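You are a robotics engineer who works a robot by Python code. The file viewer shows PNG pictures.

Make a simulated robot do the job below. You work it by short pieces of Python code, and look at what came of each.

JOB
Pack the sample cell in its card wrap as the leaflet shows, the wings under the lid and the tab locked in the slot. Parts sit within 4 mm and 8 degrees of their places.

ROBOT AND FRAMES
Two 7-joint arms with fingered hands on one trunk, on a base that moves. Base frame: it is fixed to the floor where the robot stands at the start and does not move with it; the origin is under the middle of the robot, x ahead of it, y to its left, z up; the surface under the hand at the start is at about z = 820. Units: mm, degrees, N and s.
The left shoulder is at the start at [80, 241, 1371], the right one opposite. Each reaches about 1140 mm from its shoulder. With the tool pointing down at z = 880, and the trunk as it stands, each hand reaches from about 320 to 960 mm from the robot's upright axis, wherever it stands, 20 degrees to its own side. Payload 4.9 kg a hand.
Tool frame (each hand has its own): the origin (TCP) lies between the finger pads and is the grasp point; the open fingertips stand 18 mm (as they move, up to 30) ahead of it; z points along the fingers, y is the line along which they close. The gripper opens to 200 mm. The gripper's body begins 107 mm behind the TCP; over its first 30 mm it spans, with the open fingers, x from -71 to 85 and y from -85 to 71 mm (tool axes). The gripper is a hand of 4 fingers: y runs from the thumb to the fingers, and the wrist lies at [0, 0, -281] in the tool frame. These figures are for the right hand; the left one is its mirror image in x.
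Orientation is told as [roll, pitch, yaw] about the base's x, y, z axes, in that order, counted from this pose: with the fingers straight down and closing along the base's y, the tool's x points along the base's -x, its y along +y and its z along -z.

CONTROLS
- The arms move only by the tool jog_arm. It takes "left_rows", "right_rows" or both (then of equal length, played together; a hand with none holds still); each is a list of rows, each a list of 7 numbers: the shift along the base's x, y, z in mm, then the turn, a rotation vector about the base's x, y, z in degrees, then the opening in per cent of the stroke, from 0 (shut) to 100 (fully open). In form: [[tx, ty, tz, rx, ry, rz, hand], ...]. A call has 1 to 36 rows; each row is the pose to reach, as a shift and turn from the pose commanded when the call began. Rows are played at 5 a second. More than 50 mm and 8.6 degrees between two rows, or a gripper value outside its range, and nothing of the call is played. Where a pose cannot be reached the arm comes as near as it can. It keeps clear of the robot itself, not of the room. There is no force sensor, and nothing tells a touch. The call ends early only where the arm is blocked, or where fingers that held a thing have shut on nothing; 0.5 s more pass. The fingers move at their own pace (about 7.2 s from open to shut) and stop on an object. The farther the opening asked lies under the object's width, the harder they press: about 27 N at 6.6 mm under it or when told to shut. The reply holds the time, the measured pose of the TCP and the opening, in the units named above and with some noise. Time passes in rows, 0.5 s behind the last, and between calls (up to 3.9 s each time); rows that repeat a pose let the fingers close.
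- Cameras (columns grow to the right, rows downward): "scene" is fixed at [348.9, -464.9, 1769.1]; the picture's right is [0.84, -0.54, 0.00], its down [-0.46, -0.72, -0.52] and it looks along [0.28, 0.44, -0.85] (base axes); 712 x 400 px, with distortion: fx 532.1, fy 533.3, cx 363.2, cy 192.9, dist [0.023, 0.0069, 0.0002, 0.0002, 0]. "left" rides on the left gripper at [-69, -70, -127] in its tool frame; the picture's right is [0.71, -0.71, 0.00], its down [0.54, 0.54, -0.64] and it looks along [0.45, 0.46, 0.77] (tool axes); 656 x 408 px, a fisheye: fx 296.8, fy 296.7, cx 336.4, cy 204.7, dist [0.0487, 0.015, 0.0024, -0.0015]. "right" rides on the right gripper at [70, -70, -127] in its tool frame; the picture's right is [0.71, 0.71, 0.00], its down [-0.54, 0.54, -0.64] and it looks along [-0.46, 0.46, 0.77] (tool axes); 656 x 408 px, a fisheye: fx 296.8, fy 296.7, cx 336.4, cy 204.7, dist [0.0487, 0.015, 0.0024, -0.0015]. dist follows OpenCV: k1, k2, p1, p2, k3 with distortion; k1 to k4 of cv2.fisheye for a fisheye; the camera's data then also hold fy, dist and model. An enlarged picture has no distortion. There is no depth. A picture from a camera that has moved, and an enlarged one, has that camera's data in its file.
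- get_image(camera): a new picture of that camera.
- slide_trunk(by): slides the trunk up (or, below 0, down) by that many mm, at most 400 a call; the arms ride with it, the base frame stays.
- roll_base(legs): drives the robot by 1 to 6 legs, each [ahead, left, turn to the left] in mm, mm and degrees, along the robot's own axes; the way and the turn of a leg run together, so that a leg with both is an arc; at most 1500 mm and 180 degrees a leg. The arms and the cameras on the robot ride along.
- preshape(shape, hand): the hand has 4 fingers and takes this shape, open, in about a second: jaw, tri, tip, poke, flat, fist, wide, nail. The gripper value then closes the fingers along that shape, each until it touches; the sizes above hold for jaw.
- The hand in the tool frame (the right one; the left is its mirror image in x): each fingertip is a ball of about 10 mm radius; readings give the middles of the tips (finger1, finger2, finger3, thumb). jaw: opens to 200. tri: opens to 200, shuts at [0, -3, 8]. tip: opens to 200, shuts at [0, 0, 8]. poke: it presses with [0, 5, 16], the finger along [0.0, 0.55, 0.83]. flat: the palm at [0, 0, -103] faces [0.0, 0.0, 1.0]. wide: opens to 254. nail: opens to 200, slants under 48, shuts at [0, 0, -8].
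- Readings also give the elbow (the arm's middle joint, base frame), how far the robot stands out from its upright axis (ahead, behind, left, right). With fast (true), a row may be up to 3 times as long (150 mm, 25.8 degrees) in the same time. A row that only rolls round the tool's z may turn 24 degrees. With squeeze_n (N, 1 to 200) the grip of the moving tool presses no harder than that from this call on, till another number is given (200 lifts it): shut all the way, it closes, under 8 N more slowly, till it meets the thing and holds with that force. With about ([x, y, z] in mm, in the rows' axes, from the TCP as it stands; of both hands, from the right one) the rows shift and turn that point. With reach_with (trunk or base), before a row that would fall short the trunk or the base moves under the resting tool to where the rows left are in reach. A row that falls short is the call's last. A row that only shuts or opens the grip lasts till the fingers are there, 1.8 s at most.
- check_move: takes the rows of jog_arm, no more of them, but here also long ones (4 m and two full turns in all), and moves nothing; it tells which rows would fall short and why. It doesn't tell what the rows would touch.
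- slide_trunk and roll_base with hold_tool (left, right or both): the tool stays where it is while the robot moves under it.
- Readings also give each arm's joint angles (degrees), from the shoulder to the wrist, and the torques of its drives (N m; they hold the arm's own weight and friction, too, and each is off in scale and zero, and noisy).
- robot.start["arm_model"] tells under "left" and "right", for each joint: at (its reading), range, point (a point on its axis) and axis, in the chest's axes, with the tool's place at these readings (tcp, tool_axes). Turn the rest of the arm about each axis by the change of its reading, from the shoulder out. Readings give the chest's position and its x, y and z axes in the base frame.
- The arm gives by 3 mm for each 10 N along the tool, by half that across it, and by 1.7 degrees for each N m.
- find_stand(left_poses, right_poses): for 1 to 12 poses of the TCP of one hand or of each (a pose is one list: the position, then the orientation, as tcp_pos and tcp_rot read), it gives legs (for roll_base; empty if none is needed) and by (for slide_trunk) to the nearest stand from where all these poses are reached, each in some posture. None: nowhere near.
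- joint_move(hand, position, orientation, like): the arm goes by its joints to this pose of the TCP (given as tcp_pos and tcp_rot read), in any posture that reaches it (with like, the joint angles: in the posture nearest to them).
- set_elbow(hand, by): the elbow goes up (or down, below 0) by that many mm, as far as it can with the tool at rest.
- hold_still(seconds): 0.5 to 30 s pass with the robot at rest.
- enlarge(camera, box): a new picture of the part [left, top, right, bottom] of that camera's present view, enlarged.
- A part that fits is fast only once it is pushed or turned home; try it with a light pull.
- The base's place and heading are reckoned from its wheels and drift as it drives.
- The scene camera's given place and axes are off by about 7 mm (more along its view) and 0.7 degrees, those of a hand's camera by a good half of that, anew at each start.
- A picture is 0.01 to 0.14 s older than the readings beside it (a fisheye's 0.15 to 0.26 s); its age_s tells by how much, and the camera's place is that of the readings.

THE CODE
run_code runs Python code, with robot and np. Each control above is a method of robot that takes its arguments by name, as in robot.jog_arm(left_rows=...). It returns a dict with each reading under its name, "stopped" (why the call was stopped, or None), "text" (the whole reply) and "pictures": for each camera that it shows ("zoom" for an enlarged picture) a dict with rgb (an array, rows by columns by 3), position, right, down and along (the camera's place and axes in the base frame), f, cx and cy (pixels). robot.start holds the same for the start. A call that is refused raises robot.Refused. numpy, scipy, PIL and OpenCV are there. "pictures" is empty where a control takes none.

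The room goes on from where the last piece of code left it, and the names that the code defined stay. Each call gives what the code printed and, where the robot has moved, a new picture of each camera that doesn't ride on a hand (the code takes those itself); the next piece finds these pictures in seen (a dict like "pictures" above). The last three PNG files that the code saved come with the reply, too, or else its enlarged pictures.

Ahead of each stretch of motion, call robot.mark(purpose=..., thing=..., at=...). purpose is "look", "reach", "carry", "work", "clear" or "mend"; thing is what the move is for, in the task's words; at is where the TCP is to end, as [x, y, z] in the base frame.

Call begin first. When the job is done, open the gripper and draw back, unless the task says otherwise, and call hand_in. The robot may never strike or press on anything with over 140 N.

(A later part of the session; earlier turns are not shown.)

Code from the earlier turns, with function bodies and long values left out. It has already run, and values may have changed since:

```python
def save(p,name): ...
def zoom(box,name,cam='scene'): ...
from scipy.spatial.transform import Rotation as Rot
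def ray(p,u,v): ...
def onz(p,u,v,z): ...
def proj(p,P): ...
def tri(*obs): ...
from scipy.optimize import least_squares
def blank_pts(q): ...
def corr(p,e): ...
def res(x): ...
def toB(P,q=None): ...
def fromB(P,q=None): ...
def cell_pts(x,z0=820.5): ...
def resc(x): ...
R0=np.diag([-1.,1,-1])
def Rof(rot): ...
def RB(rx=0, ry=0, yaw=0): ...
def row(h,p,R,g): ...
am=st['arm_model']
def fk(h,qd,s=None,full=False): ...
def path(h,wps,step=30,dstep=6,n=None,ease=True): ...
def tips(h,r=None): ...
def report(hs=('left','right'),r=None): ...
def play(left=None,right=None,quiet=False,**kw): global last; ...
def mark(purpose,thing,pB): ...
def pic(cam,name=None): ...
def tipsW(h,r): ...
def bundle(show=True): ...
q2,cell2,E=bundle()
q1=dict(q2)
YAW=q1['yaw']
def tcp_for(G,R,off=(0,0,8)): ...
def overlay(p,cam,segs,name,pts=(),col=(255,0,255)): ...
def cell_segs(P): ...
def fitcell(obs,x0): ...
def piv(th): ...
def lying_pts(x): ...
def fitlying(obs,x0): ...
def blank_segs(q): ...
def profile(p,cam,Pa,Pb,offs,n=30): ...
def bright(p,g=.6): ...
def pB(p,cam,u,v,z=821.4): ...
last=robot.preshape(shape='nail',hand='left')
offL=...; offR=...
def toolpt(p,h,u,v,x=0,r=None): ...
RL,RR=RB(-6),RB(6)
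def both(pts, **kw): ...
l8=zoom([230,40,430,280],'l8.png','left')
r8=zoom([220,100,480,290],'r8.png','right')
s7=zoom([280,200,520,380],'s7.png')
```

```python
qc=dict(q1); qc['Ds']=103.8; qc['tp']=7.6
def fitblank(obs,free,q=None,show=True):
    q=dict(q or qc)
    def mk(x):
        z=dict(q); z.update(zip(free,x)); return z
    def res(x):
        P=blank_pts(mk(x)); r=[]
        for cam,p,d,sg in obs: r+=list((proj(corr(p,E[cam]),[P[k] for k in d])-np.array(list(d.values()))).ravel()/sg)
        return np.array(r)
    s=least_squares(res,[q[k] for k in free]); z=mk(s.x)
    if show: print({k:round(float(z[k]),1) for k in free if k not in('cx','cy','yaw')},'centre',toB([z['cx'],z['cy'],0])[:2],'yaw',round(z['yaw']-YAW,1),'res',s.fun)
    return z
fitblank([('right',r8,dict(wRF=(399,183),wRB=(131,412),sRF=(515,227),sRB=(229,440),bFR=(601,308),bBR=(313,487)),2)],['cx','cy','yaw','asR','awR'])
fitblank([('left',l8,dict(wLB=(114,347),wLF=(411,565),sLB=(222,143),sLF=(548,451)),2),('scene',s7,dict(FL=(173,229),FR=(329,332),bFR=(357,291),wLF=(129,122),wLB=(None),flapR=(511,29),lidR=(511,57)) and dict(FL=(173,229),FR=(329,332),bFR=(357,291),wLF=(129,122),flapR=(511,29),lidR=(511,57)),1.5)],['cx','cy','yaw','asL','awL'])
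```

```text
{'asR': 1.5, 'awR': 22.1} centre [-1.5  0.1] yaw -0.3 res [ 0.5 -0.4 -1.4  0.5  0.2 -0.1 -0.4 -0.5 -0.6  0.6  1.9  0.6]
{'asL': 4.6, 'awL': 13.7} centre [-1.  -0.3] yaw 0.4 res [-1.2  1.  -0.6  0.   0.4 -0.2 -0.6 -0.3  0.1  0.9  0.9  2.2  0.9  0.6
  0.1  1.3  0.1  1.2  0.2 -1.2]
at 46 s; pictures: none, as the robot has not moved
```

```python
def both2(pts,**kw):
    l=[(fromB(tcp_for([-1,a_[0],a_[1]],RB(-t),offL)),RB(-t),10) for a_,b_,t in pts]; r_=[(fromB(tcp_for([0,-b_[0],b_[1]],RB(t),offR)),RB(t),10) for a_,b_,t in pts]
    play(left=l,right=r_,**kw); print(tips('left')[[1,3]],tips('right')[[3,1]])
def arc(a,rad,off): 
    a=np.radians(a); return (119.2+rad*np.cos(a)+off[0],821+rad*np.sin(a)+off[1])
mark('work','wings',[0,115,865])
both2([(arc(a,41.5,(7,6)),arc(a,41,(7,8.5)),6) for a in(28,34,41,48,55,62,69,75)])
l8=zoom([200,20,430,280],'l8.png','left'); r8=zoom([200,100,480,300],'r8.png','right'); s7=zoom([280,200,520,380],'s7.png')
```

```text
left B [ -1.7 118.7 866.5] err [-0.7  2.4  5.3] rot [-5.8, -0.3, 23.4] w 21.4 
  tips [[-146.5, -0.5, -13.9], [-0.3, 20.2, -9.5], [144.3, 0.2, -10.7], [-0.2, -20.7, -8.1]] 
  q [-86.8, 70.6, 105.7, 111.2, -60.2, -83.4, 84.2] tq [-1.7, 20.68, -11.91, -1.5, 1.02, -0.04, 0.5] elbow [-410.7  153.  1209.8]
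right B [  -1.6 -116.   867.6] err [-1.6  0.1  4.4] rot [6.0, -0.1, 23.5] w 19.5 
  tips [[143.1, 0.2, -10.9], [-0.1, 19.9, -8.2], [-145.4, -0.2, -13.0], [-0.1, -19.8, -8.0]] 
  q [57.6, 65.4, -98.2, 103.4, 69.3, -85.7, -65.8] tq [-0.5, 20.49, 11.24, 5.14, 0.56, -0.25, -0.16] elbow [-394.1 -278.5 1178.9]
[[ -1.4 139.7 873.9]
 [ -1.6  98.9 876.7]] [[  -1.5 -136.5  873.5]
 [  -1.5  -97.   877.8]]
at 48 s; pictures: scene, l8.png, r8.png, s7.png
```

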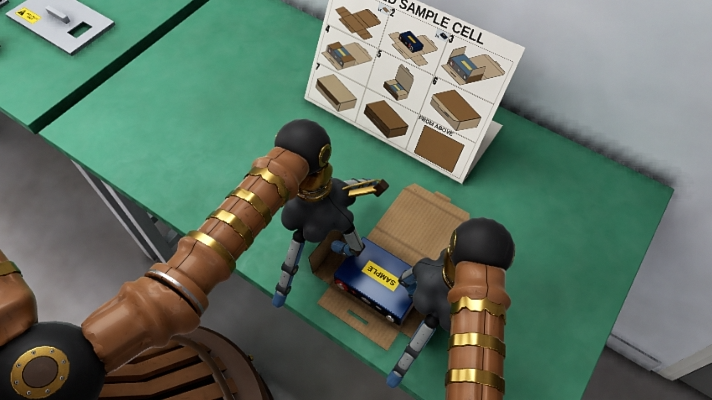

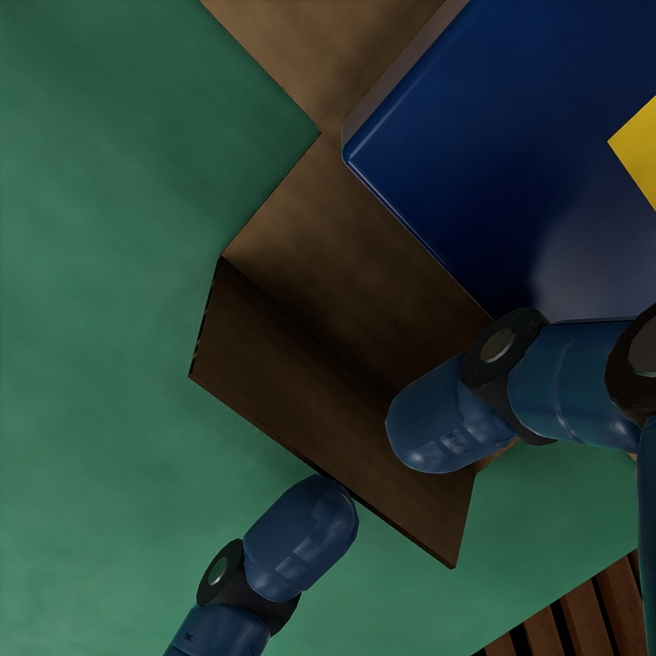

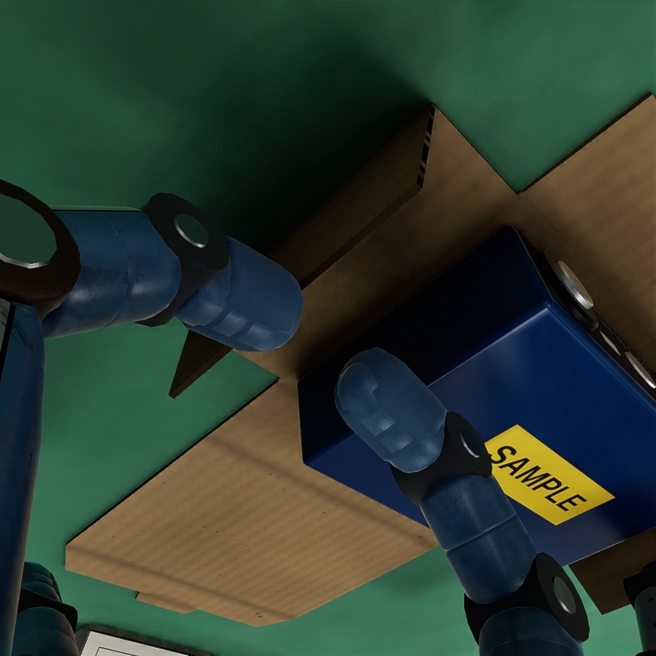

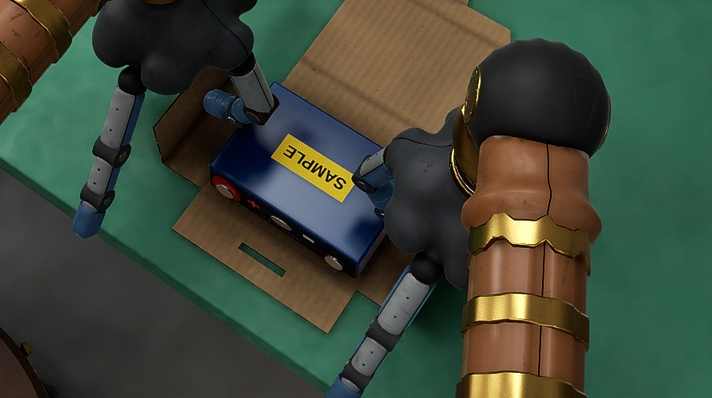

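```python
def side(h,Y,z,t,g,X=-1):
    sg=1 if h=='left' else -1; R=RB(-sg*t); return (fromB(tcp_for([X,sg*Y,z],R,(0,sg*(g+10),-8))),R,g)
def both3(pts,**kw):
    play(left=[side('left',*p) for p in pts],right=[side('right',*p) for p in pts],**kw); print(tips('left')[[1,3]],tips('right')[[3,1]])
for t,Y,z in((20,120,868),(35,58,876)):
    print(robot.check_move(left_rows=[row('left',*side('left',Y,z,t,15))])['text'].split('\n')[0],robot.check_move(right_rows=[row('right',*side('right',Y,z,t,15))])['text'].split('\n')[0])
both3([(142,873,6,12),(150,873,6,14),(158,870,6,15),(163,864,6,15)])
l8=zoom([200,20,430,280],'l8.png','left'); r8=zoom([200,100,480,300],'r8.png','right'); s7=zoom([280,200,520,380],'s7.png')
```

```text
every row is in reach every row is in reach
every row is in reach every row is in reach
left B [ -1.8 138.1 859.4] err [-0.8  0.8  0.7] rot [-5.8, -0.2, 23.4] w 29.6 
  tips [[-146.5, -0.5, -13.9], [-0.2, 24.7, -8.1], [144.3, 0.2, -10.7], [0.2, -25.4, -7.7]] 
  q [-87.0, 69.7, 107.0, 113.5, -58.4, -84.0, 81.7] tq [-1.53, 23.28, -14.29, 2.75, 0.01, 0.11, 0.45] elbow [-413.8  155.  1201.8]
right B [  -1.7 -136.2  860.2] err [-0.7  1.1  1.5] rot [6.1, 0.0, 23.5] w 29.8 
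  tips [[143.1, 0.2, -10.9], [-1.0, 25.4, -8.1], [-145.4, -0.2, -13.0], [0.6, -25.1, -8.3]] 
  q [58.6, 65.4, -98.2, 101.3, 69.6, -85.2, -68.8] tq [0.16, 23.02, 13.2, 5.27, -0.1, -0.28, -0.06] elbow [-400.  -277.7 1178.8]
[[ -1.6 163.5 865. ]
 [ -2.1 113.6 869.6]] [[  -2.3 -162.1  865.8]
 [  -0.7 -111.8  871. ]]
at 49 s; pictures: scene, l8.png, r8.png, s7.png
```

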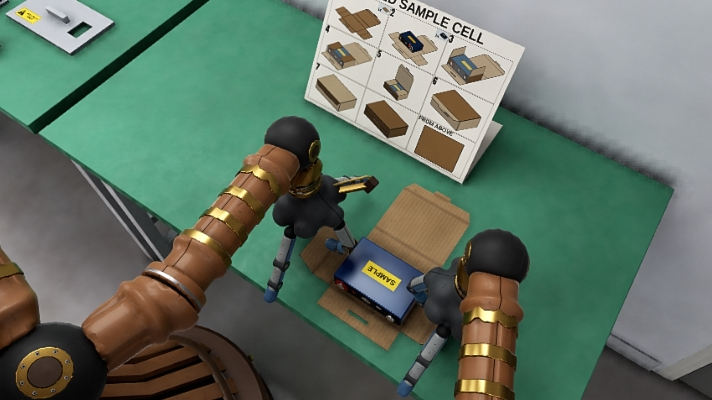

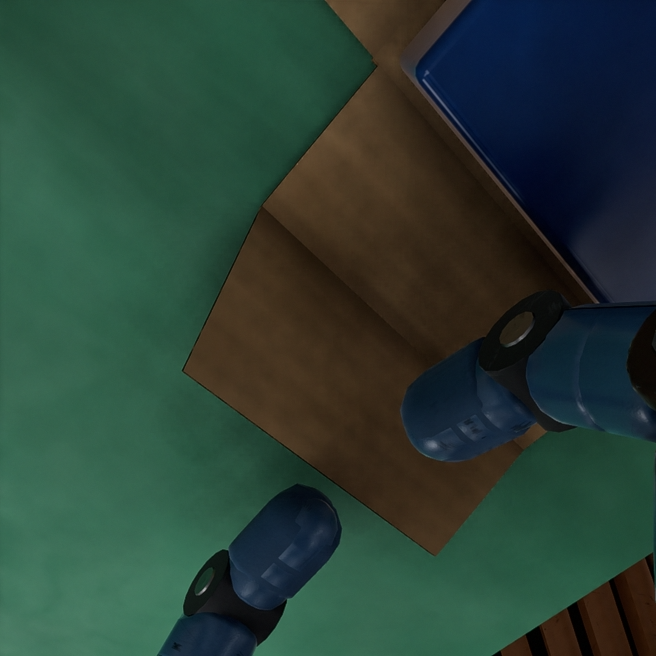

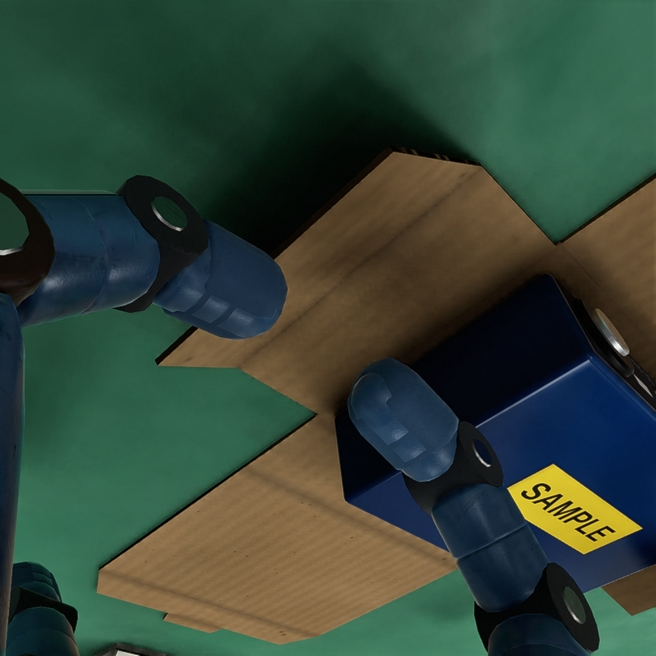

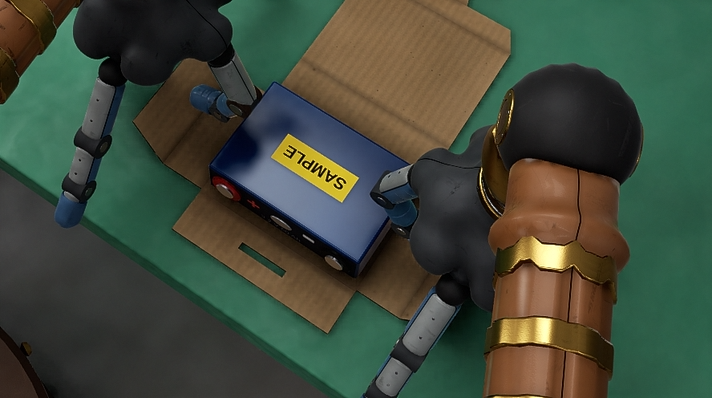

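```python
fitblank([('right',r8,dict(wRF=(393,151),wRB=(159,365),sRF=(482,166),sRB=(241,368),bFR=(558,243),bBR=(314,413)),2)],['cx','cy','yaw','asR','awR'])
fitblank([('left',l8,dict(wLB=(184,371),wLF=(436,556),sLB=(263,206),sLF=(524,449),bBL=(374,63)),2)],['cx','cy','yaw','asL','awL']);
```

```text
{'asR': 2.8, 'awR': 34.0} centre [-0.6  2.3] yaw -0.0 res [ 0.3  0.3 -0.8 -0.2 -0.4  0.6 -1.6 -0.7  0.5 -0.   2.3 -0.3]
{'asL': -2.2, 'awL': 40.2} centre [-1.2  0.5] yaw 0.5 res [ 0.2  0.5  0.1 -0.4 -0.5  1.5 -1.2 -0.6  1.  -1.1]
at 49 s; pictures: none, as the robot has not moved
```

```python
def wingball(b,p):
    a=np.radians(b+p); cr=np.array([77.6,820.4])+41.6*np.array([np.cos(np.radians(b)),np.sin(np.radians(b))]); d=np.array([np.cos(a),np.sin(a)]); n=np.array([d[1],-d[0]])
    if b+p<=86: return cr+(33+(a-np.radians(38))*8)*d+11*n
    return cr+30.5*d+n+[10.5,8.3]
seq=[(0,38),(4,45),(10,52),(17,58),(24,62),(33,66),(43,70),(54,73),(65,76),(76,78),(86,79),(94,80),(94,86)]
W=[wingball(*s) for s in seq]; print(np.array(W).T)
pre=[(168,857,9,12),(170,848,13,10),(168,838,16,10),(161,832,18,10),(153,831.5,18,10)]
mark('work','side walls and wings',[0,40,872])
both3(pre+[(*w,18,10) for w in W[1:5]])
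l8=zoom([200,20,430,280],'l8.png','left'); r8=zoom([200,100,480,300],'r8.png','right'); s7=zoom([280,200,520,380],'s7.png')
```

```text
[[152.  150.1 145.3 137.9 129.3 119.2 107.5  95.   82.6  71.2  61.8  55.
   54.7]
 [832.  842.1 854.6 866.6 876.2 881.6 885.5 887.3 886.4 883.3 879.1 874.4
  871.2]]
left B [ -1.3 108.7 875.5] err [-0.3  0.8  0.8] rot [-18.1, -0.3, 23.4] w 19.4 
  tips [[-145.7, 0.2, -12.8], [0.5, 19.9, -8.7], [145.7, -0.3, -13.0], [-1.2, -19.8, -7.4]] 
  q [-86.1, 72.1, 109.4, 117.2, -47.0, -85.9, 75.4] tq [-0.71, 20.81, -14.21, 2.34, 0.97, -0.23, 0.39] elbow [-408.3  146.9 1219.6]
right B [  -1.7 -106.4  875.9] err [-0.7  1.5  1.2] rot [17.9, -0.1, 23.6] w 19.5 
  tips [[146.6, -0.3, -13.4], [0.0, 18.6, -8.0], [-145.4, -0.2, -13.0], [0.4, -20.4, -6.8]] 
  q [59.9, 63.0, -94.4, 99.2, 79.7, -85.1, -74.0] tq [-0.5, 23.09, 13.18, 6.16, 0.56, -0.2, -0.18] elbow [-412.1 -271.8 1163.1]
[[ -1.8 130.3 877.6]
 [ -0.2  92.2 888.7]] [[  -2.  -127.9  876.1]
 [  -1.7  -91.1  889.2]]
at 52 s; pictures: scene, l8.png, r8.png, s7.png
```

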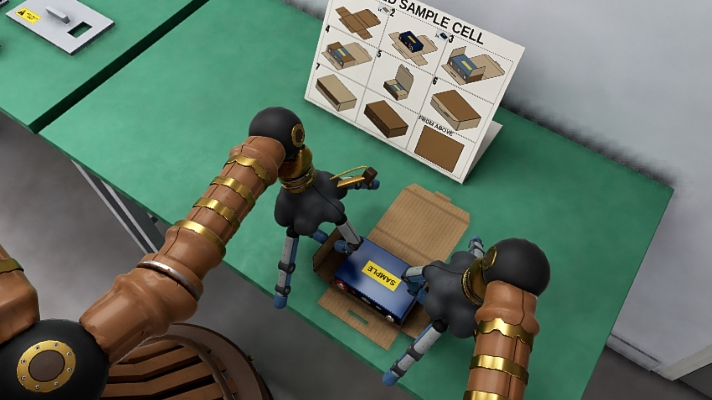

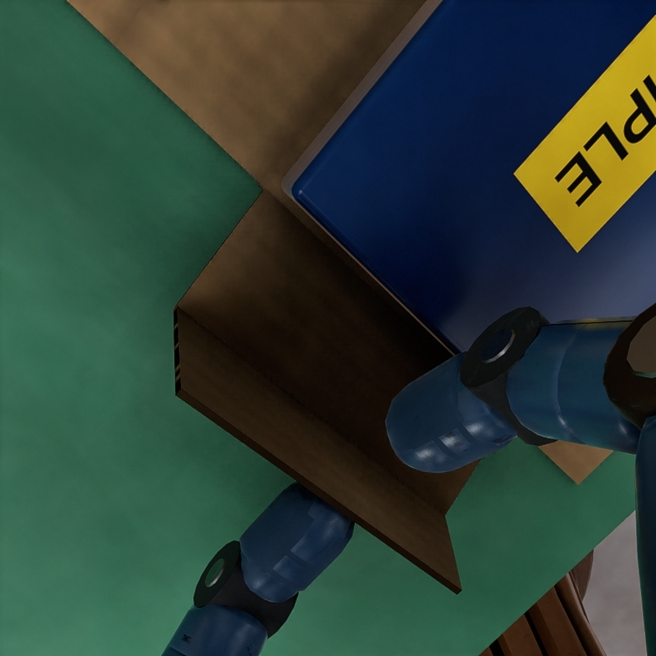

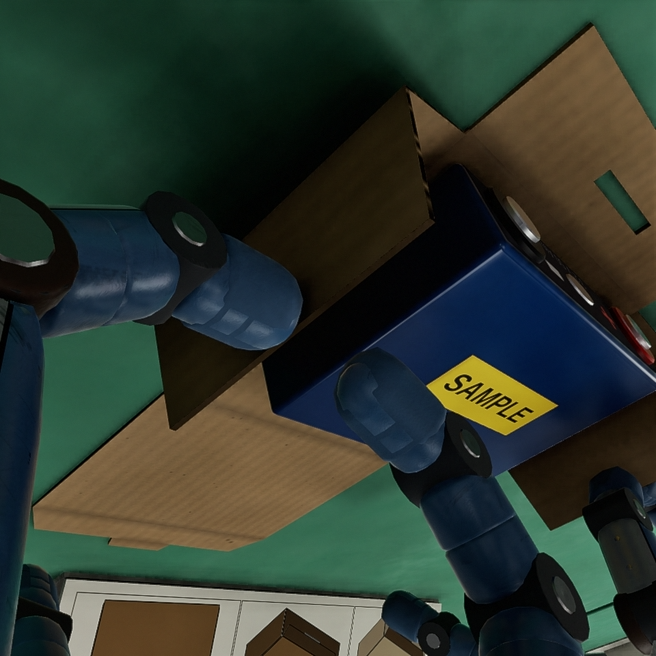

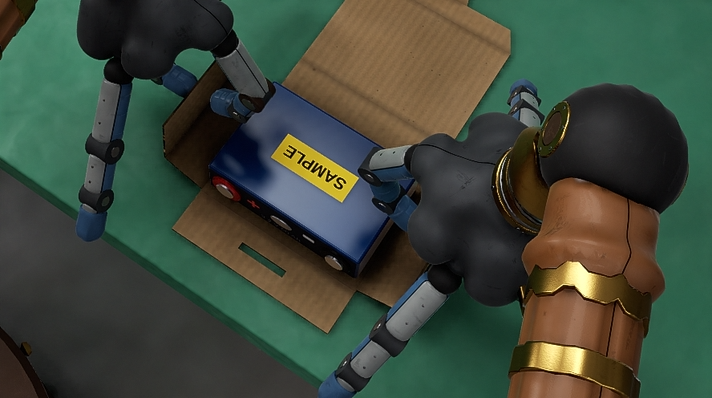

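```python
a_=fitblank([('right',r8,dict(wRF=(436,223),wRB=(176,431),sRF=(410,90),bFR=(467,131),FR=(595,26),flapR=(35,528),lidR=(34,511)),2)],['cx','cy','yaw','asR','awR'])
b_=fitblank([('left',l8,dict(wLB=(181,392),wLF=(462,589),sLB=(179,305),sLF=(445,513),bBL=(260,188),FL=(578,485)),2)],['cx','cy','yaw','asL','awL'])
if abs(b_['asL']-24)<8:
    pl=[side('left',w[0]+.3*i/8,w[1]-.8-.7*i/8,18+4*i/8,10) for i,w in enumerate(W[5:],1)]
    pr=[side('right',129.3,876.2-1.5*i/4,18+10*i/4,10) for i in range(1,5)]
    play(left=pl,right=pr); print(tips('left')[[1,3]],tips('right')[[3,1]])
    l8=zoom([200,20,430,280],'l8.png','left'); r8=zoom([200,100,500,330],'r8.png','right'); s7=zoom([280,200,520,380],'s7.png')
```

```text
{'asR': 24.2, 'awR': 60.6} centre [0.3 2.6] yaw -0.2 res [-0.5  0.2  0.9 -1.4 -0.3  1.6  0.3  0.4 -1.1 -0.6  0.1 -2.1  0.1 -4.5]
{'asL': 51.1, 'awL': -86.3} centre [1.  2.9] yaw 3.6 res [-10.8   7.  -37.9 -22.   12.1   2.1  25.1   1.8  -1.    8.1   5.6  -3.3]
at 52 s; pictures: none, as the robot has not moved
```

```python
b_=fitblank([('left',l8,dict(wLB=(181,392),wLF=(462,589),sLB=(179,305),sLF=(445,513),bBL=(260,188),FL=(578,485)),2)],['cx','cy','yaw','asL','awL'],dict(qc,asL=24,awL=60))
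if abs(b_['asL']-24)<8:
    pl=[side('left',w[0]+.3*i/8,w[1]-.8-.7*i/8,18+4*i/8,10) for i,w in enumerate(W[5:],1)]
    pr=[side('right',129.3,876.2-1.5*i/4,18+10*i/4,10) for i in range(1,5)]
    play(left=pl,right=pr); print(tips('left')[[1,3]],tips('right')[[3,1]])
    l8=zoom([200,20,430,280],'l8.png','left'); r8=zoom([200,100,500,330],'r8.png','right'); s7=zoom([280,200,520,380],'s7.png')
```

```text
{'asL': 24.1, 'awL': 61.3} centre [-1.2  1. ] yaw 0.3 res [ 0.  -0.5  0.3  1.1 -1.2  1.7 -0.5  1.4  1.3 -1.9  0.5 -1.3]
left B [ -1.8  35.  874.5] err [-0.8  1.5  4.7] rot [-21.5, -0.2, 23.6] w 19.4 
  tips [[-145.7, 0.2, -12.8], [0.7, 16.9, -9.8], [145.7, -0.3, -13.0], [-1.2, -19.8, -7.4]] 
  q [-85.6, 73.4, 108.4, 109.5, -45.9, -81.5, 80.9] tq [-1.39, 22.65, -11.72, 0.2, 0.46, 0.07, 0.49] elbow [-407.9  145.3 1230.1]
right B [  -2.  -105.6  879. ] err [-1.   2.3  2. ] rot [28.0, -0.4, 23.6] w 20.2 
  tips [[146.6, -0.3, -13.4], [0.0, 18.6, -8.0], [-145.4, -0.2, -13.0], [-0.6, -20.4, -7.4]] 
  q [61.0, 60.7, -92.0, 93.5, 88.1, -85.2, -81.9] tq [-0.16, 23.22, 12.55, 6.96, 0.9, -0.24, -0.09] elbow [-420.6 -269.3 1149.5]
[[ -2.6  54.3 877.4]
 [ -0.6  19.3 888.6]] [[  -1.3 -127.   876. ]
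 [  -2.1  -92.9  894.8]]
at 54 s; pictures: scene, l8.png, r8.png, s7.png
```

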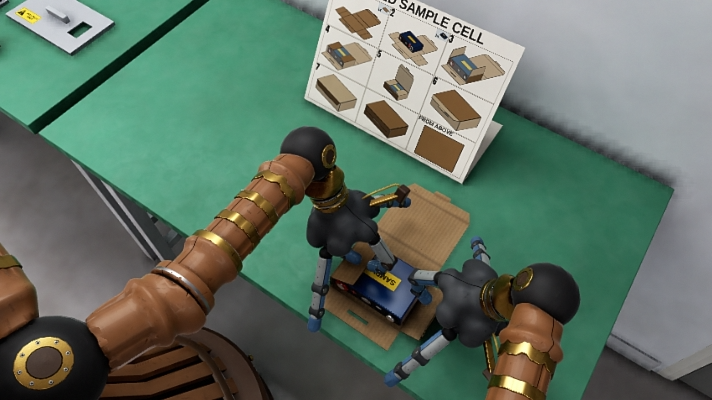

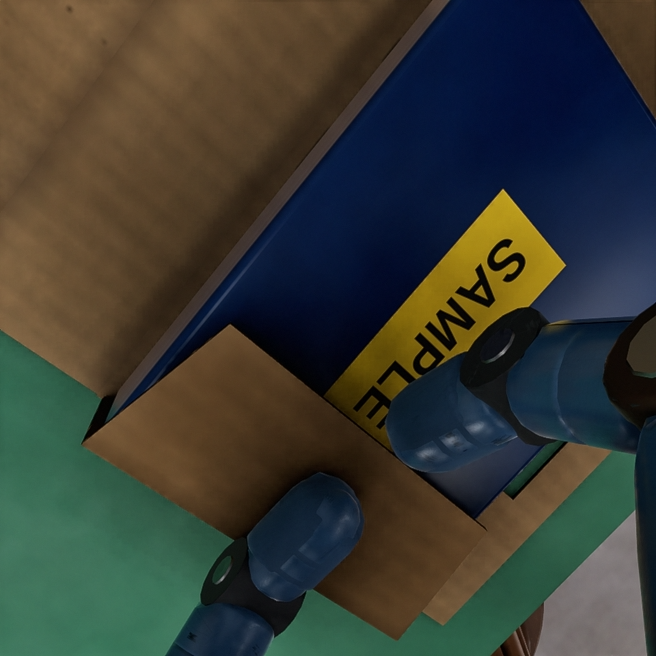

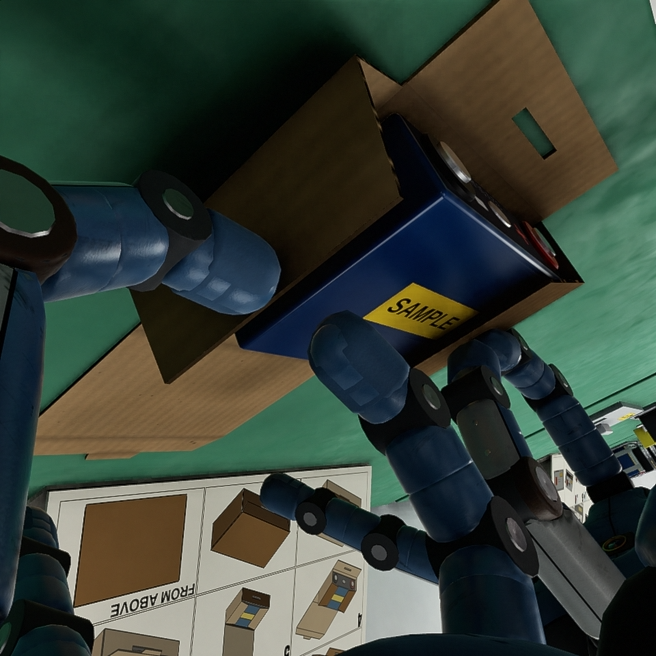

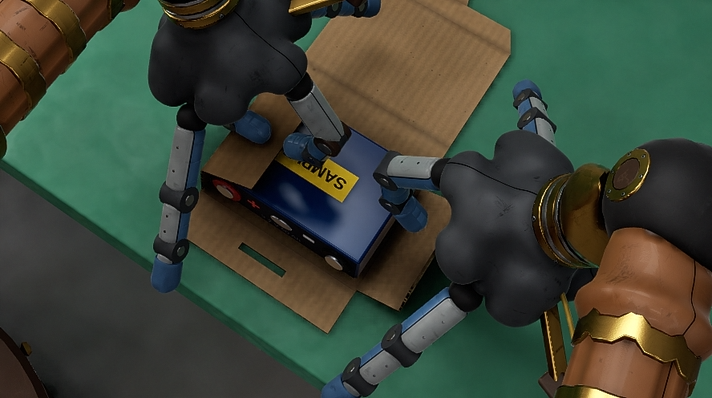

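```python
b_=fitblank([('left',l8,dict(wLB=(231,323),wLF=(487,529),sLB=(83,443),sLF=(398,640),bBL=(101,398),FL=(441,625)),2),('right',r8,dict(sLF=(583,282),FL=(617,172),bFL=(541,220)),2),('scene',s7,dict(sLF=(202,169),wLF=(254,189),FL=(173,229)),1.5)],['cx','cy','yaw','asL','awL'],dict(qc,asL=90,awL=80))
print(toB(tri((corr(l8,E['left']),487,529),(corr(s7,E['scene']),254,189))[0]),toB(tri((corr(l8,E['left']),398,640),(corr(s7,E['scene']),202,169),(corr(r8,E['right']),583,282))[0]))
```

```text
{'asL': 93.6, 'awL': 79.2} centre [-1.8  1.2] yaw 0.1 res [-0.7 -0.8 -0.   0.4 -0.5 -0.7 -0.8 -0.8 -2.1 -1.6  0.2  0.3  0.8 -1.1
  1.5 -3.6  1.2 -1.7 -0.1  1.4 -1.9  0.5 -1.3  0.3]
[-44.8  31.1 869.8] [-53.   76.  864.1]
at 54 s; pictures: none, as the robot has not moved
```

```python
play(left=[side('left',*p) for p in((54,872,17,10),(53,871.5,12,10),(52.5,870.5,8,10))]); print(tips('left')[[1,3]])
l9=zoom([200,20,430,280],'l9.png','left')
pl=[side('left',*p) for p in((55,877,8,10),(64,888,8,10),(78,898,8,10),(94,908,8,10),(112,918,8,10),(130,926,8,10))]+[side('left',150,930,8,10,X=15),side('left',165,930,8,10,X=40),side('left',170,930,8,10,X=65)]
cur=side('right',129.3,874.7,28,10)
pr=[cur]*3+[side('right',w[0]+1,w[1]-.8,t,10) for w,t in zip(W[5:12],(25,22,19,17,15,13,10))]+[side('right',54.5,870.3,8,10)]
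play(left=pl,right=pr); print(tips('right')[[3,1]])
L9=pic('left'); r8=zoom([200,100,500,330],'r8.png','right'); s7=zoom([280,200,520,380],'s7.png')
```

```text
left B [ -0.5  31.9 867.7] err [0.5 0.3 2.3] rot [-7.8, -0.1, 23.5] w 20.0 
  tips [[-145.7, 0.2, -12.8], [-0.4, 20.8, -8.2], [145.7, -0.3, -13.0], [-1.2, -19.8, -7.4]] 
  q [-85.2, 73.5, 104.1, 100.9, -62.7, -79.2, 92.5] tq [-1.64, 23.15, -12.31, 0.74, 0.28, 0.06, 0.56] elbow [-404.1  144.4 1233.6]
[[ -0.1  53.6 873. ]
 [  0.7  13.3 877.7]]
left B [ 66.3 150.3 924.5] err [ 1.3  1.2 -0.4] rot [-8.0, -0.1, 23.6] w 19.3 
  tips [[-145.7, 0.2, -12.8], [-0.4, 19.0, -7.2], [145.7, -0.3, -13.0], [-1.2, -19.8, -7.4]] 
  q [-77.7, 72.3, 99.4, 113.2, -62.0, -90.3, 76.2] tq [-1.49, 22.99, -16.12, 1.5, 0.18, 0.1, 0.54] elbow [-348.6  132.  1229. ]
right B [ -0.9 -32.  867.5] err [0.1 1.6 2.3] rot [8.2, -0.3, 23.3] w 20.5 
  tips [[146.6, -0.3, -13.4], [0.6, 20.7, -8.0], [-145.4, -0.2, -13.0], [-0.6, -20.4, -7.4]] 
  q [54.1, 63.8, -99.4, 108.6, 68.7, -85.3, -57.0] tq [0.41, 20.88, 12.04, 5.73, -0.05, -0.19, -0.21] elbow [-373.1 -263.1 1167.6]
[[ -0.4 -53.3 871.9]
 [ -1.5 -12.7 878.4]]
at 59 s; pictures: scene, l9.png, r8.png, s7.png
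```

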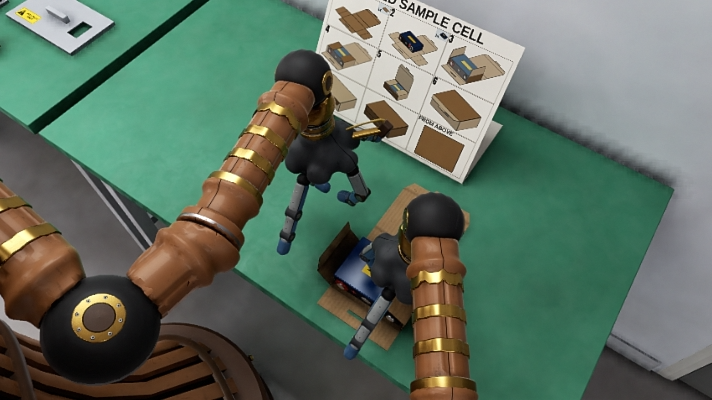

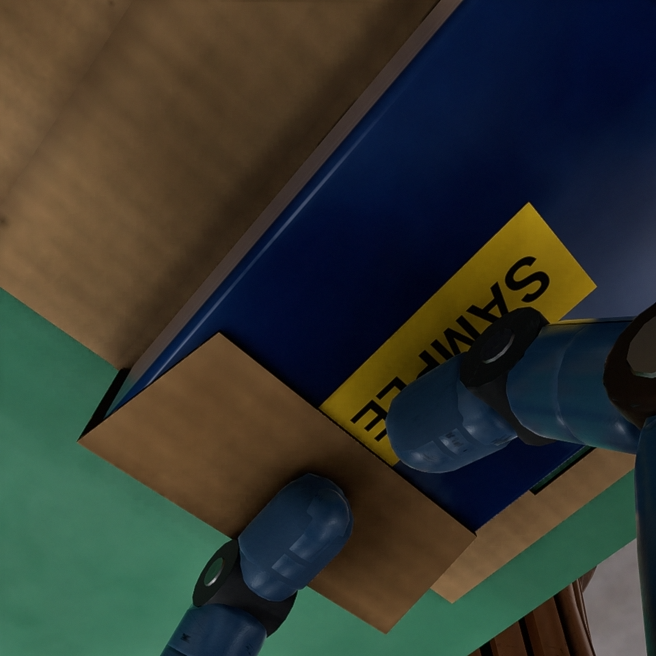

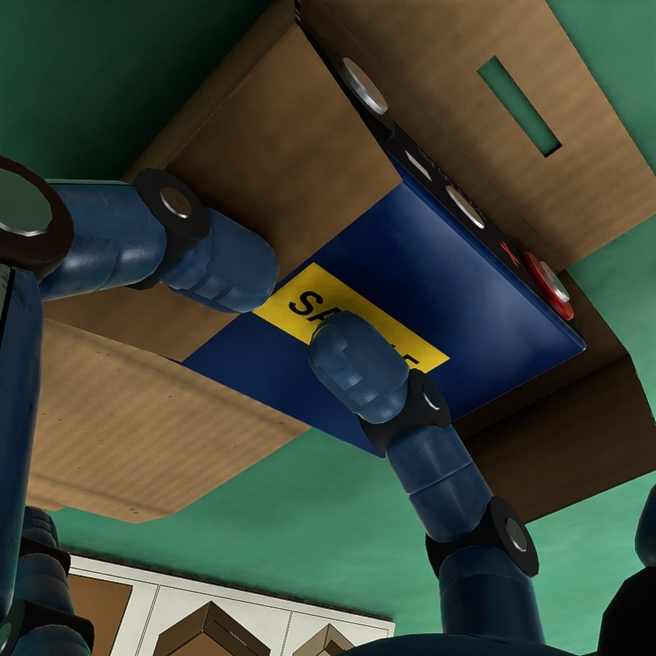

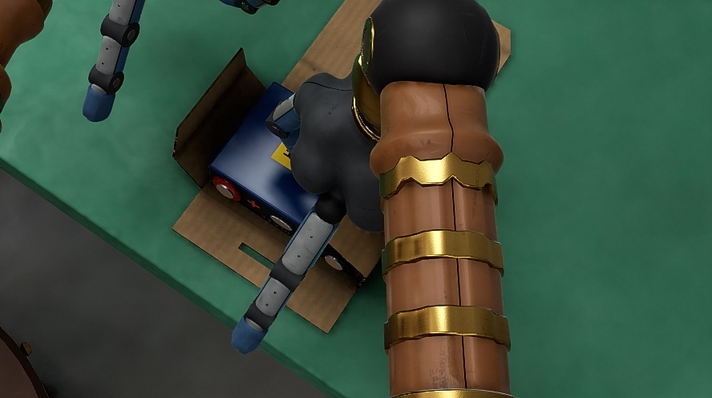

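```python
fitblank([('left',l9,dict(wLB=(219,332),wLF=(476,535),sLB=(79,439),sLF=(385,633),bBL=(120,369),FL=(452,603)),2)],['cx','cy','yaw','asL','awL'],dict(qc,asL=90,awL=80))
fitblank([('right',r8,dict(sRF=(297,22),wRF=(403,180),wRB=(184,360),sLF=(627,354),bFL=(566,267),soR=(496,55),soL=(563,146),siL=(545,158),siR=(477,71)),2),('scene',s7,dict(wLF=(177,131),wLB=(243,47),sLF=(174,156),FL=(173,229),FR=(329,332)),1.5)],['cx','cy','yaw','asL','awL','asR','awR'],dict(qc,asL=60,awL=50,asR=90,awR=85))
for yw in(45,-45):
  for th in(60,75,85):
    r=robot.check_move(right_rows=[row('right',fromB([-60,-10,990]),RB(0,-20,yw),100),row('right',fromB([-75,0,975]),RB(0,-th,yw),100),row('right',fromB([-41,0,928]),RB(0,-th,yw),68)]); print(yw,th,r['text'].split('\n')[:-1])
for yw in(90,-90):
    r=robot.check_move(left_rows=[row('left',fromB([200,60,900]),RB(0,0,yw),10),row('left',fromB([232,0,822]),RB(0,5,yw),10),row('left',fromB([20,0,930]),RB(0,20,yw),10),row('left',fromB([-20,0,875]),RB(0,20,yw),10)]); print(yw,r['text'].split('\n')[:-1])
```

```text
{'asL': 91.4, 'awL': 89.8} centre [-2.8  0.5] yaw 0.0 res [ 0.6  0.  -0.1  0.1  0.5  1.2  0.2 -0.4 -1.3 -0.9 -0.2 -0.5]
{'asL': 43.5, 'awL': 52.0, 'asR': 83.2, 'awR': 95.8} centre [-0.6  0.8] yaw -0.2 res [-0.   1.8 -0.6 -0.1 -2.1  0.2  0.7  0.9  0.6  1.1 -0.3 -1.2  0.2 -0.4
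  0.9 -0.4  0.3 -1.5  0.9 -1.8 -0.6  1.4 -1.1 -0.7 -0.6 -0.9 -0.8  1.5]
45 60 ['right hand would fall short: row 2 (row 2: joint 4 at its end (1 is at the shoulder); short by 13.0 mm and 22.0 degrees; another posture of the arm reaches the last pose; with reach_with the robot looks for a place from which the rows are in reach)']
45 75 ['right hand would fall short: row 2 (row 2: joint 4 at its end (1 is at the shoulder); short by 16.0 mm and 36.0 degrees; another posture of the arm reaches the last pose; with reach_with the robot looks for a place from which the rows are in reach)']
45 85 ['right hand would fall short: row 2, 3 (row 2: joint 4 at its end (1 is at the shoulder); short by 17.0 mm and 47.0 degrees; another posture of the arm reaches the last pose; with reach_with the robot looks for a place from which the rows are in reach)']
-45 60 ['right hand would fall short: row 2 (row 2: joint 4 at its end (1 is at the shoulder); short by 13.0 mm and 22.0 degrees; another posture of the arm reaches the last pose; with reach_with the robot looks for a place from which the rows are in reach)']
-45 75 ['right hand would fall short: row 2 (row 2: joint 4 at its end (1 is at the shoulder); short by 16.0 mm and 36.0 degrees; another posture of the arm reaches the last pose; with reach_with the robot looks for a place from which the rows are in reach)']
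-45 85 ['right hand would fall short: row 2, 3 (row 2: joint 4 at its end (1 is at the shoulder); short by 17.0 mm and 46.0 degrees; another posture of the arm reaches the last pose; with reach_with the robot looks for a place from which the rows are in reach)']
90 ['left hand would fall short: row 1, 2, 3, 4 (row 1: joint 7 at its end (1 is at the shoulder); short by 16.0 mm and 9.0 degrees; another posture of the arm reaches the last pose; with reach_with the robot looks for a place from which the rows are in reach)']
-90 ['left hand would fall short: row 3, 4 (row 3: the arm would meet the other arm; short by 58.0 mm and 4.0 degrees; another posture of the arm reaches the last pose; with reach_with the robot looks for a place from which the rows are in reach)']
at 59 s; pictures: scene
```

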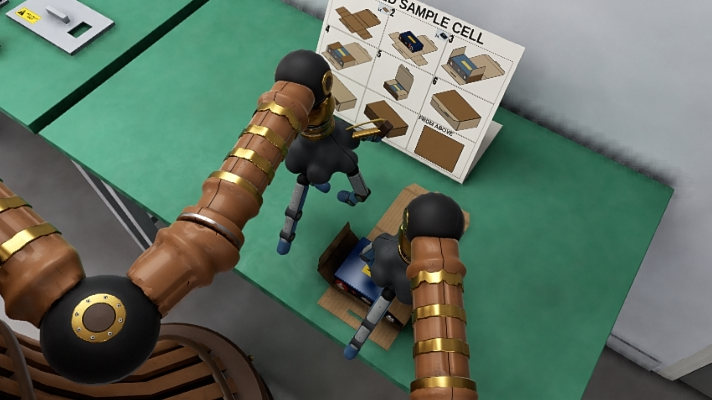

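```python
te=zoom([240,270,400,400],'tmp.png'); 
overlay(bright(te),'scene',[(fromB([-131,-80,z]),fromB([-131,160,z])) for z in(817,790,760)]+[(fromB([-126,-80,819.4]),fromB([-126,160,819.4]))],'o1.png')
tl=zoom([20,110,260,300],'tmp.png'); save(bright(tl),'o2.png')
def Bp(G,th,g,rx=0): R=RB(rx,-th); return (tcp_for(G,R),R,g)
def asB(x): return (toB(x[0]),x[1],x[2])
wpR=[asB(side('right',*p)) for p in((56,877,8,10),(66,888,8,10),(82,900,8,10),(92,912,8,14))]+[Bp([-50,-65,898],12,50,4),Bp([-85,-35,890],28,90),Bp([-88,0,865],43,100),Bp([-80,0,836],50,100)]
r=robot.check_move(right_rows=[row('right',fromB(p),R,g) for p,R,g in wpR+[Bp([-42,0,834],50,100),Bp([-40,0,852],50,75),Bp([-80,0,853],50,75),Bp([-80,0,875],65,55)]]); print(r['text'])
```

```text
right hand would fall short: row 12 (row 12: joint 1, 3 at its end (1 is at the shoulder); short by 5.0 mm and 4.0 degrees; another posture of the arm reaches the last pose; with reach_with the robot looks for a place from which the rows are in reach)
right fingertips at the last pose, as now bent (base frame): [[434.0, -212.0, 753.0], [487.0, -168.0, 883.0], [546.0, -163.0, 1018.0], [502.0, -204.0, 883.0]]
at 59 s; pictures: scene, o1.png, tmp.png, o2.png
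```

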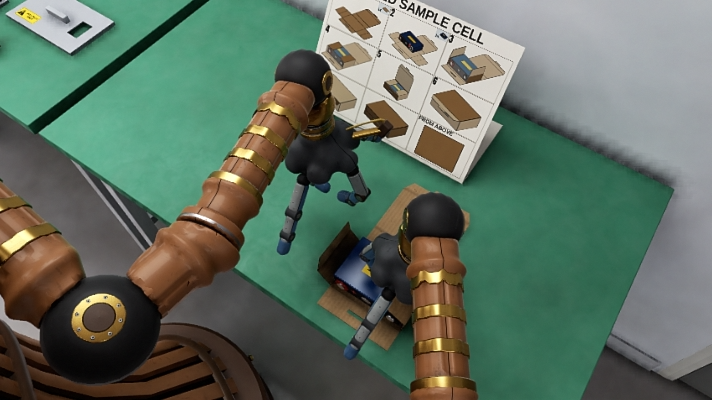

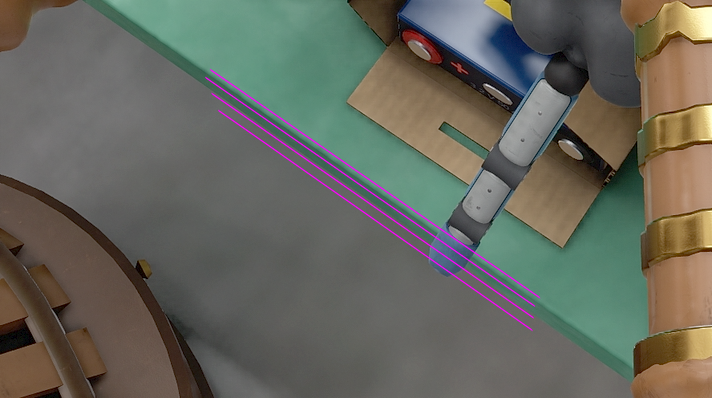

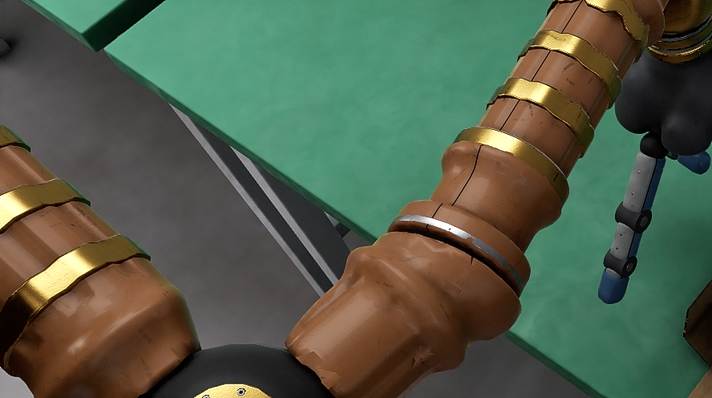

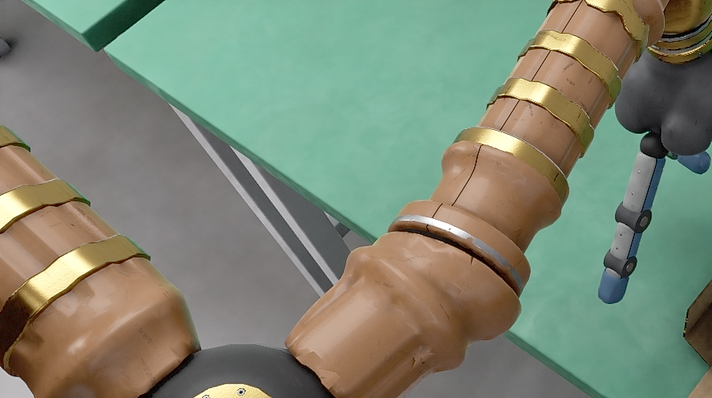

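```python
base_=wpR+[Bp([-42,0,834],50,100),Bp([-80,0,853],50,75)]
for nm,ex in dict(hold60=[Bp([-80,0,875],60,55)],front40=[Bp([-80,0,875],58,55),Bp([-150,0,850],45,55),Bp([-145,0,812],40,55),Bp([-102,0,850],40,55),Bp([-125,0,880],40,55)],
                  front25=[Bp([-80,0,875],58,55),Bp([-150,0,850],35,55),Bp([-145,0,812],25,55),Bp([-102,0,850],25,55),Bp([-125,0,880],25,55)]).items():
    r=robot.check_move(right_rows=[row('right',fromB(p),R,g) for p,R,g in base_+ex]); print(nm,r['text'].split('\n')[:-1])
def ik(h,pB_,R,q0_,s=None,shift=(0,0,0)):
    s=dict(s or last); s['chest position']=np.array(s['chest position'])+shift
    lo,hi=np.array(am[h]['range']).T; Pt=fromB(pB_); At=R.as_matrix()@R0
    def res(q):
        P,A=fk(h,q,s); u=(2*q-lo-hi)/(hi-lo)
        return np.r_[P-Pt,300*Rot.from_matrix(A@At.T).as_rotvec(),3*u**7]
    o=least_squares(res,np.clip(q0_,lo+1,hi-1),bounds=(lo,hi)); return o.x,np.linalg.norm(o.fun[:6]),toB(fk(h,o.x,s,True)[2][3])
for sh in((0,0,0),(0,0,60),(-70,0,0),(-100,-60,0)):
    print(sh)
    for p,R,g in(Bp([-80,0,875],60,55),Bp([-145,0,812],45,55),Bp([-125,0,880],40,55)): print('  R',*ik('right',p,R,[90,60,-120,135,60,-40,-80],shift=sh))
    for p,R in(([195,0,822],RB(0,5,-90)),([-50,0,880],RB(-15,15,-90))): print('  L',*ik('left',p,R,last['left_joint angles'],shift=sh))
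```

```text
hold60 ['every row is in reach']
front40 ['every row is in reach']
front25 ['every row is in reach']
(0, 0, 0)
  R [  89.2   65.2 -146.4  134.8  -29.4  -43.1  -12.4] 0.08479917161321708 [-629.6 -254.3 1152.2]
  R [ 102.9   59.7 -147.   135.5   -1.5  -45.5  -44.9] 5.2936612226195345 [-699.9 -194.8 1115.7]
  R [  86.1   68.9 -137.4  143.4    6.2  -58.   -31.9] 0.0859743737265676 [-609.1 -276.6 1181.6]
  L [-48.6  71.4  96.3  50.2 -77.5 -78.3  18.8] 0.0006237447945652663 [-139.   168.2 1225.8]
  L [-78.1  82.7 112.8  97.3 -64.  -84.   -2.9] 0.001953956264030853 [-359.3  117.3 1299.3]
(0, 0, 60)
  R [ 100.8   55.2 -147.   126.8  -22.6  -32.3  -29.1] 9.542533016222638 [-676.8 -184.1 1147.7]
  R [ 104.2   55.4 -147.   127.2    2.4  -40.5  -51.1] 20.78366596772739 [-694.7 -173.7 1148.6]
  R [  87.2   65.  -142.3  136.3    0.6  -53.2  -31.8] 0.06839613354898304 [-614.4 -259.5 1212.5]
  L [-44.3  65.5  91.   40.4 -72.  -75.6  23.9] 0.00040182215469823824 [-115.9  196.7 1246.6]
  L [-78.2  74.8 112.4  92.5 -57.  -84.   -0.7] 0.0022707204126862974 [-357.1  131.1 1299.9]
(-70, 0, 0)
  R [  85.8   61.3 -136.4  128.9  -17.6  -39.7  -20.5] 0.03431495552834836 [-661.9 -222.7 1130.5]
  R [  87.3   63.  -139.1  130.    -0.9  -45.7  -32.5] 0.0463205661875986 [-674.7 -225.2 1140. ]
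  R [  82.7   64.6 -127.3  136.4   16.4  -57.4  -39.8] 0.026884996828900345 [-641.7 -243.5 1157.1]
  L [-26.2  69.   59.4  11.4 -52.8 -77.9  38.8] 8.427936644243708 [ -69.9  284.5 1232.3]
  L [-70.   80.8 109.5  85.7 -65.6 -84.5   1.1] 0.0017030815272839248 [-359.8  144.5 1287.5]
(-100, -60, 0)
  R [  79.6   53.4 -131.2  126.1  -13.4  -45.2  -26.9] 0.02141893960376617 [-662.1 -240.3 1082.8]
  R [  80.8   55.4 -134.2  127.5    0.8  -52.6  -35.1] 0.029739576432519593 [-673.  -247.5 1093.4]
  R [  76.8   53.8 -121.2  133.    16.5  -65.9  -44.6] 0.014463447073445216 [-642.4 -248.6 1090.2]
  L [-21.3  68.8  54.4  11.2 -48.3 -77.8  34.7] 14.720575730247278 [ -97.8  266.5 1233.4]
  L [-63.8  81.4 110.2  85.6 -67.9 -85.3  -4.5] 0.0020204695355800174 [-363.7  104.5 1291.5]
at 59 s; pictures: scene
```

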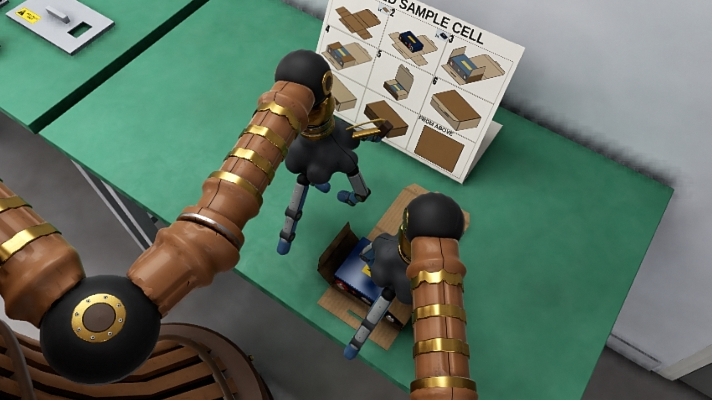

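```python
wpR=[asB(side('right',*p)) for p in((56,877,8,10),(66,888,8,10),(82,900,8,10),(92,913,8,22))]
wp2=[Bp([-40,-70,918],10,100,4),Bp([-82,-55,910],20,100),Bp([-88,-30,888],32,100),Bp([-88,-5,862],44,100),Bp([-80,0,838],50,100)]
r=robot.check_move(right_rows=[row('right',fromB(p),R,g) for p,R,g in wpR+wp2]); print(r['text'].split('\n')[0])
if r['text'].startswith('every'):
    mark('reach','side walls',Bp([-42,0,834],50,100)[0])
    play(right=path('right',wpR+wp2,n=27,ease=False),left=path('left',[([140,150,925],RB(-4,0,-20),10),([190,90,900],RB(0,4,-90),10)],n=22))
    print(tips('right'))
    R10=pic('right','R10.png'); L10=pic('left','L10.png'); s7=zoom([260,180,520,390],'s7.png')
```

```text
every row is in reach
left B [190.8  90.6 901. ] err [0.8 0.6 1. ] rot [-4.0, -0.2, -66.4] w 19.3 
  tips [[-145.7, 0.2, -12.8], [-0.4, 19.0, -7.2], [145.7, -0.3, -13.0], [-1.2, -19.8, -7.4]] 
  q [-57.5, 63.7, 80.9, 79.3, -61.7, -97.0, 4.8] tq [-1.24, 29.5, -13.41, 2.74, -0.27, -0.08, 0.46] elbow [-203.1  165.3 1177.2]
right B [-88.    0.9 845.2] err [-1.9  0.9  2.1] rot [-0.1, -50.0, 23.3] w 199.2 
  tips [[146.6, -0.3, -13.4], [0.8, 110.6, 8.0], [-145.4, -0.2, -13.0], [0.3, -110.0, 8.6]] 
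  q [95.8, 57.4, -142.3, 134.6, -6.3, -46.7, -38.3] tq [0.25, 11.93, 7.54, 11.79, -1.03, 0.4, -0.2] elbow [-651.9 -207.2 1105.5]
[[-192.5    0.9  741.5]
 [ -81.9  111.5  839.3]
 [  -4.5    0.5  964.9]
 [ -82.1 -109.1  839.6]]
at 64 s; pictures: scene, R10.png, L10.png, s7.png
```

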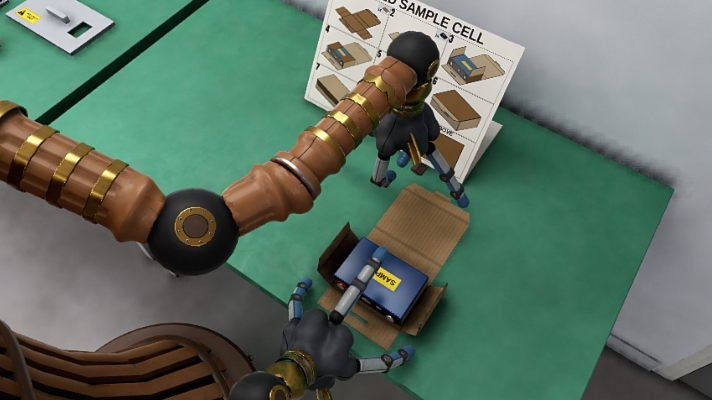

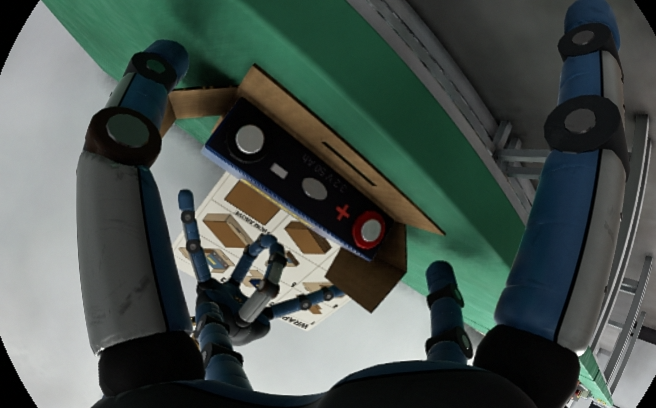

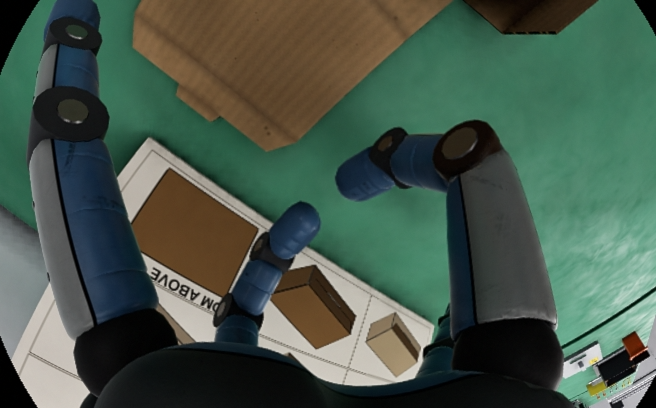

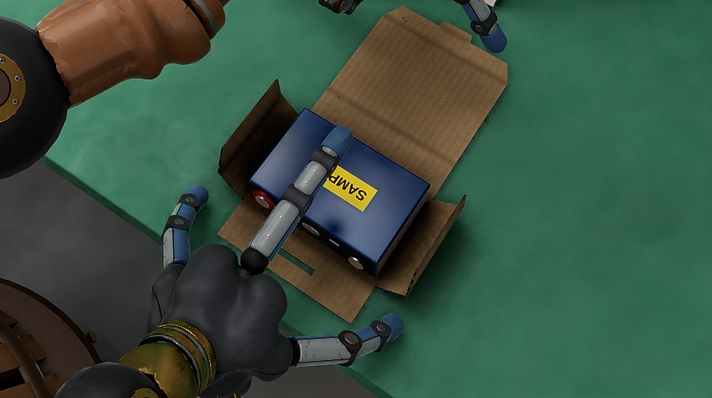

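```python
r10=zoom([150,40,470,320],'tmp.png','right')
qq=fitblank([('right',R10,dict(FR=(253,66),FL=(446,236),sLF=(407,272),wLF=(372,314),wLB=(325,277),sRF=(169,91),bFR=(238,88),bFL=(407,225)),1),('scene',s7,dict(wLF=(221,149),wLB=(278,79),sLF=(219,172),FL=(218,234),FR=(351,322),sRF=(406,296),wRF=(415,270),wRB=(466,193),flapL=(404,7),flapR=(507,64),lidR=(507,88)),1.5)],['cx','cy','yaw','asL','awL','asR','awR'],dict(qc,asL=45,awL=50,asR=45,awR=55))
overlay(bright(r10),'right',blank_segs(qq)+[(fromB([-130,-80,z]),fromB([-130,160,z])) for z in(819.4,791)],'o1.png')
print([pB(L10,'left',u,v,819.4) for u,v in((148,138),(440,330))])
```

```text
{'asL': 44.5, 'awL': 51.1, 'asR': 39.7, 'awR': 51.1} centre [-1.  3.] yaw -0.1 res [-1.5  1.4 -1.3  2.4 -0.1  1.4 -1.6 -0.9  0.4  0.  -4.5  0.5 -0.3  0.6
 -2.   1.3 -0.  -1.1 -1.7  0.2 -2.2 -1.2 -1.9 -1.  -1.4  0.9 -0.4 -0.1
 -0.9  2.1 -1.5  1.6 -0.9 -0.8 -0.1  0.  -0.2 -2. ]
[array([292.1, -17.6, 819.4]), array([292.1, 433.6, 819.4])]
at 64 s; pictures: tmp.png, o1.png
```

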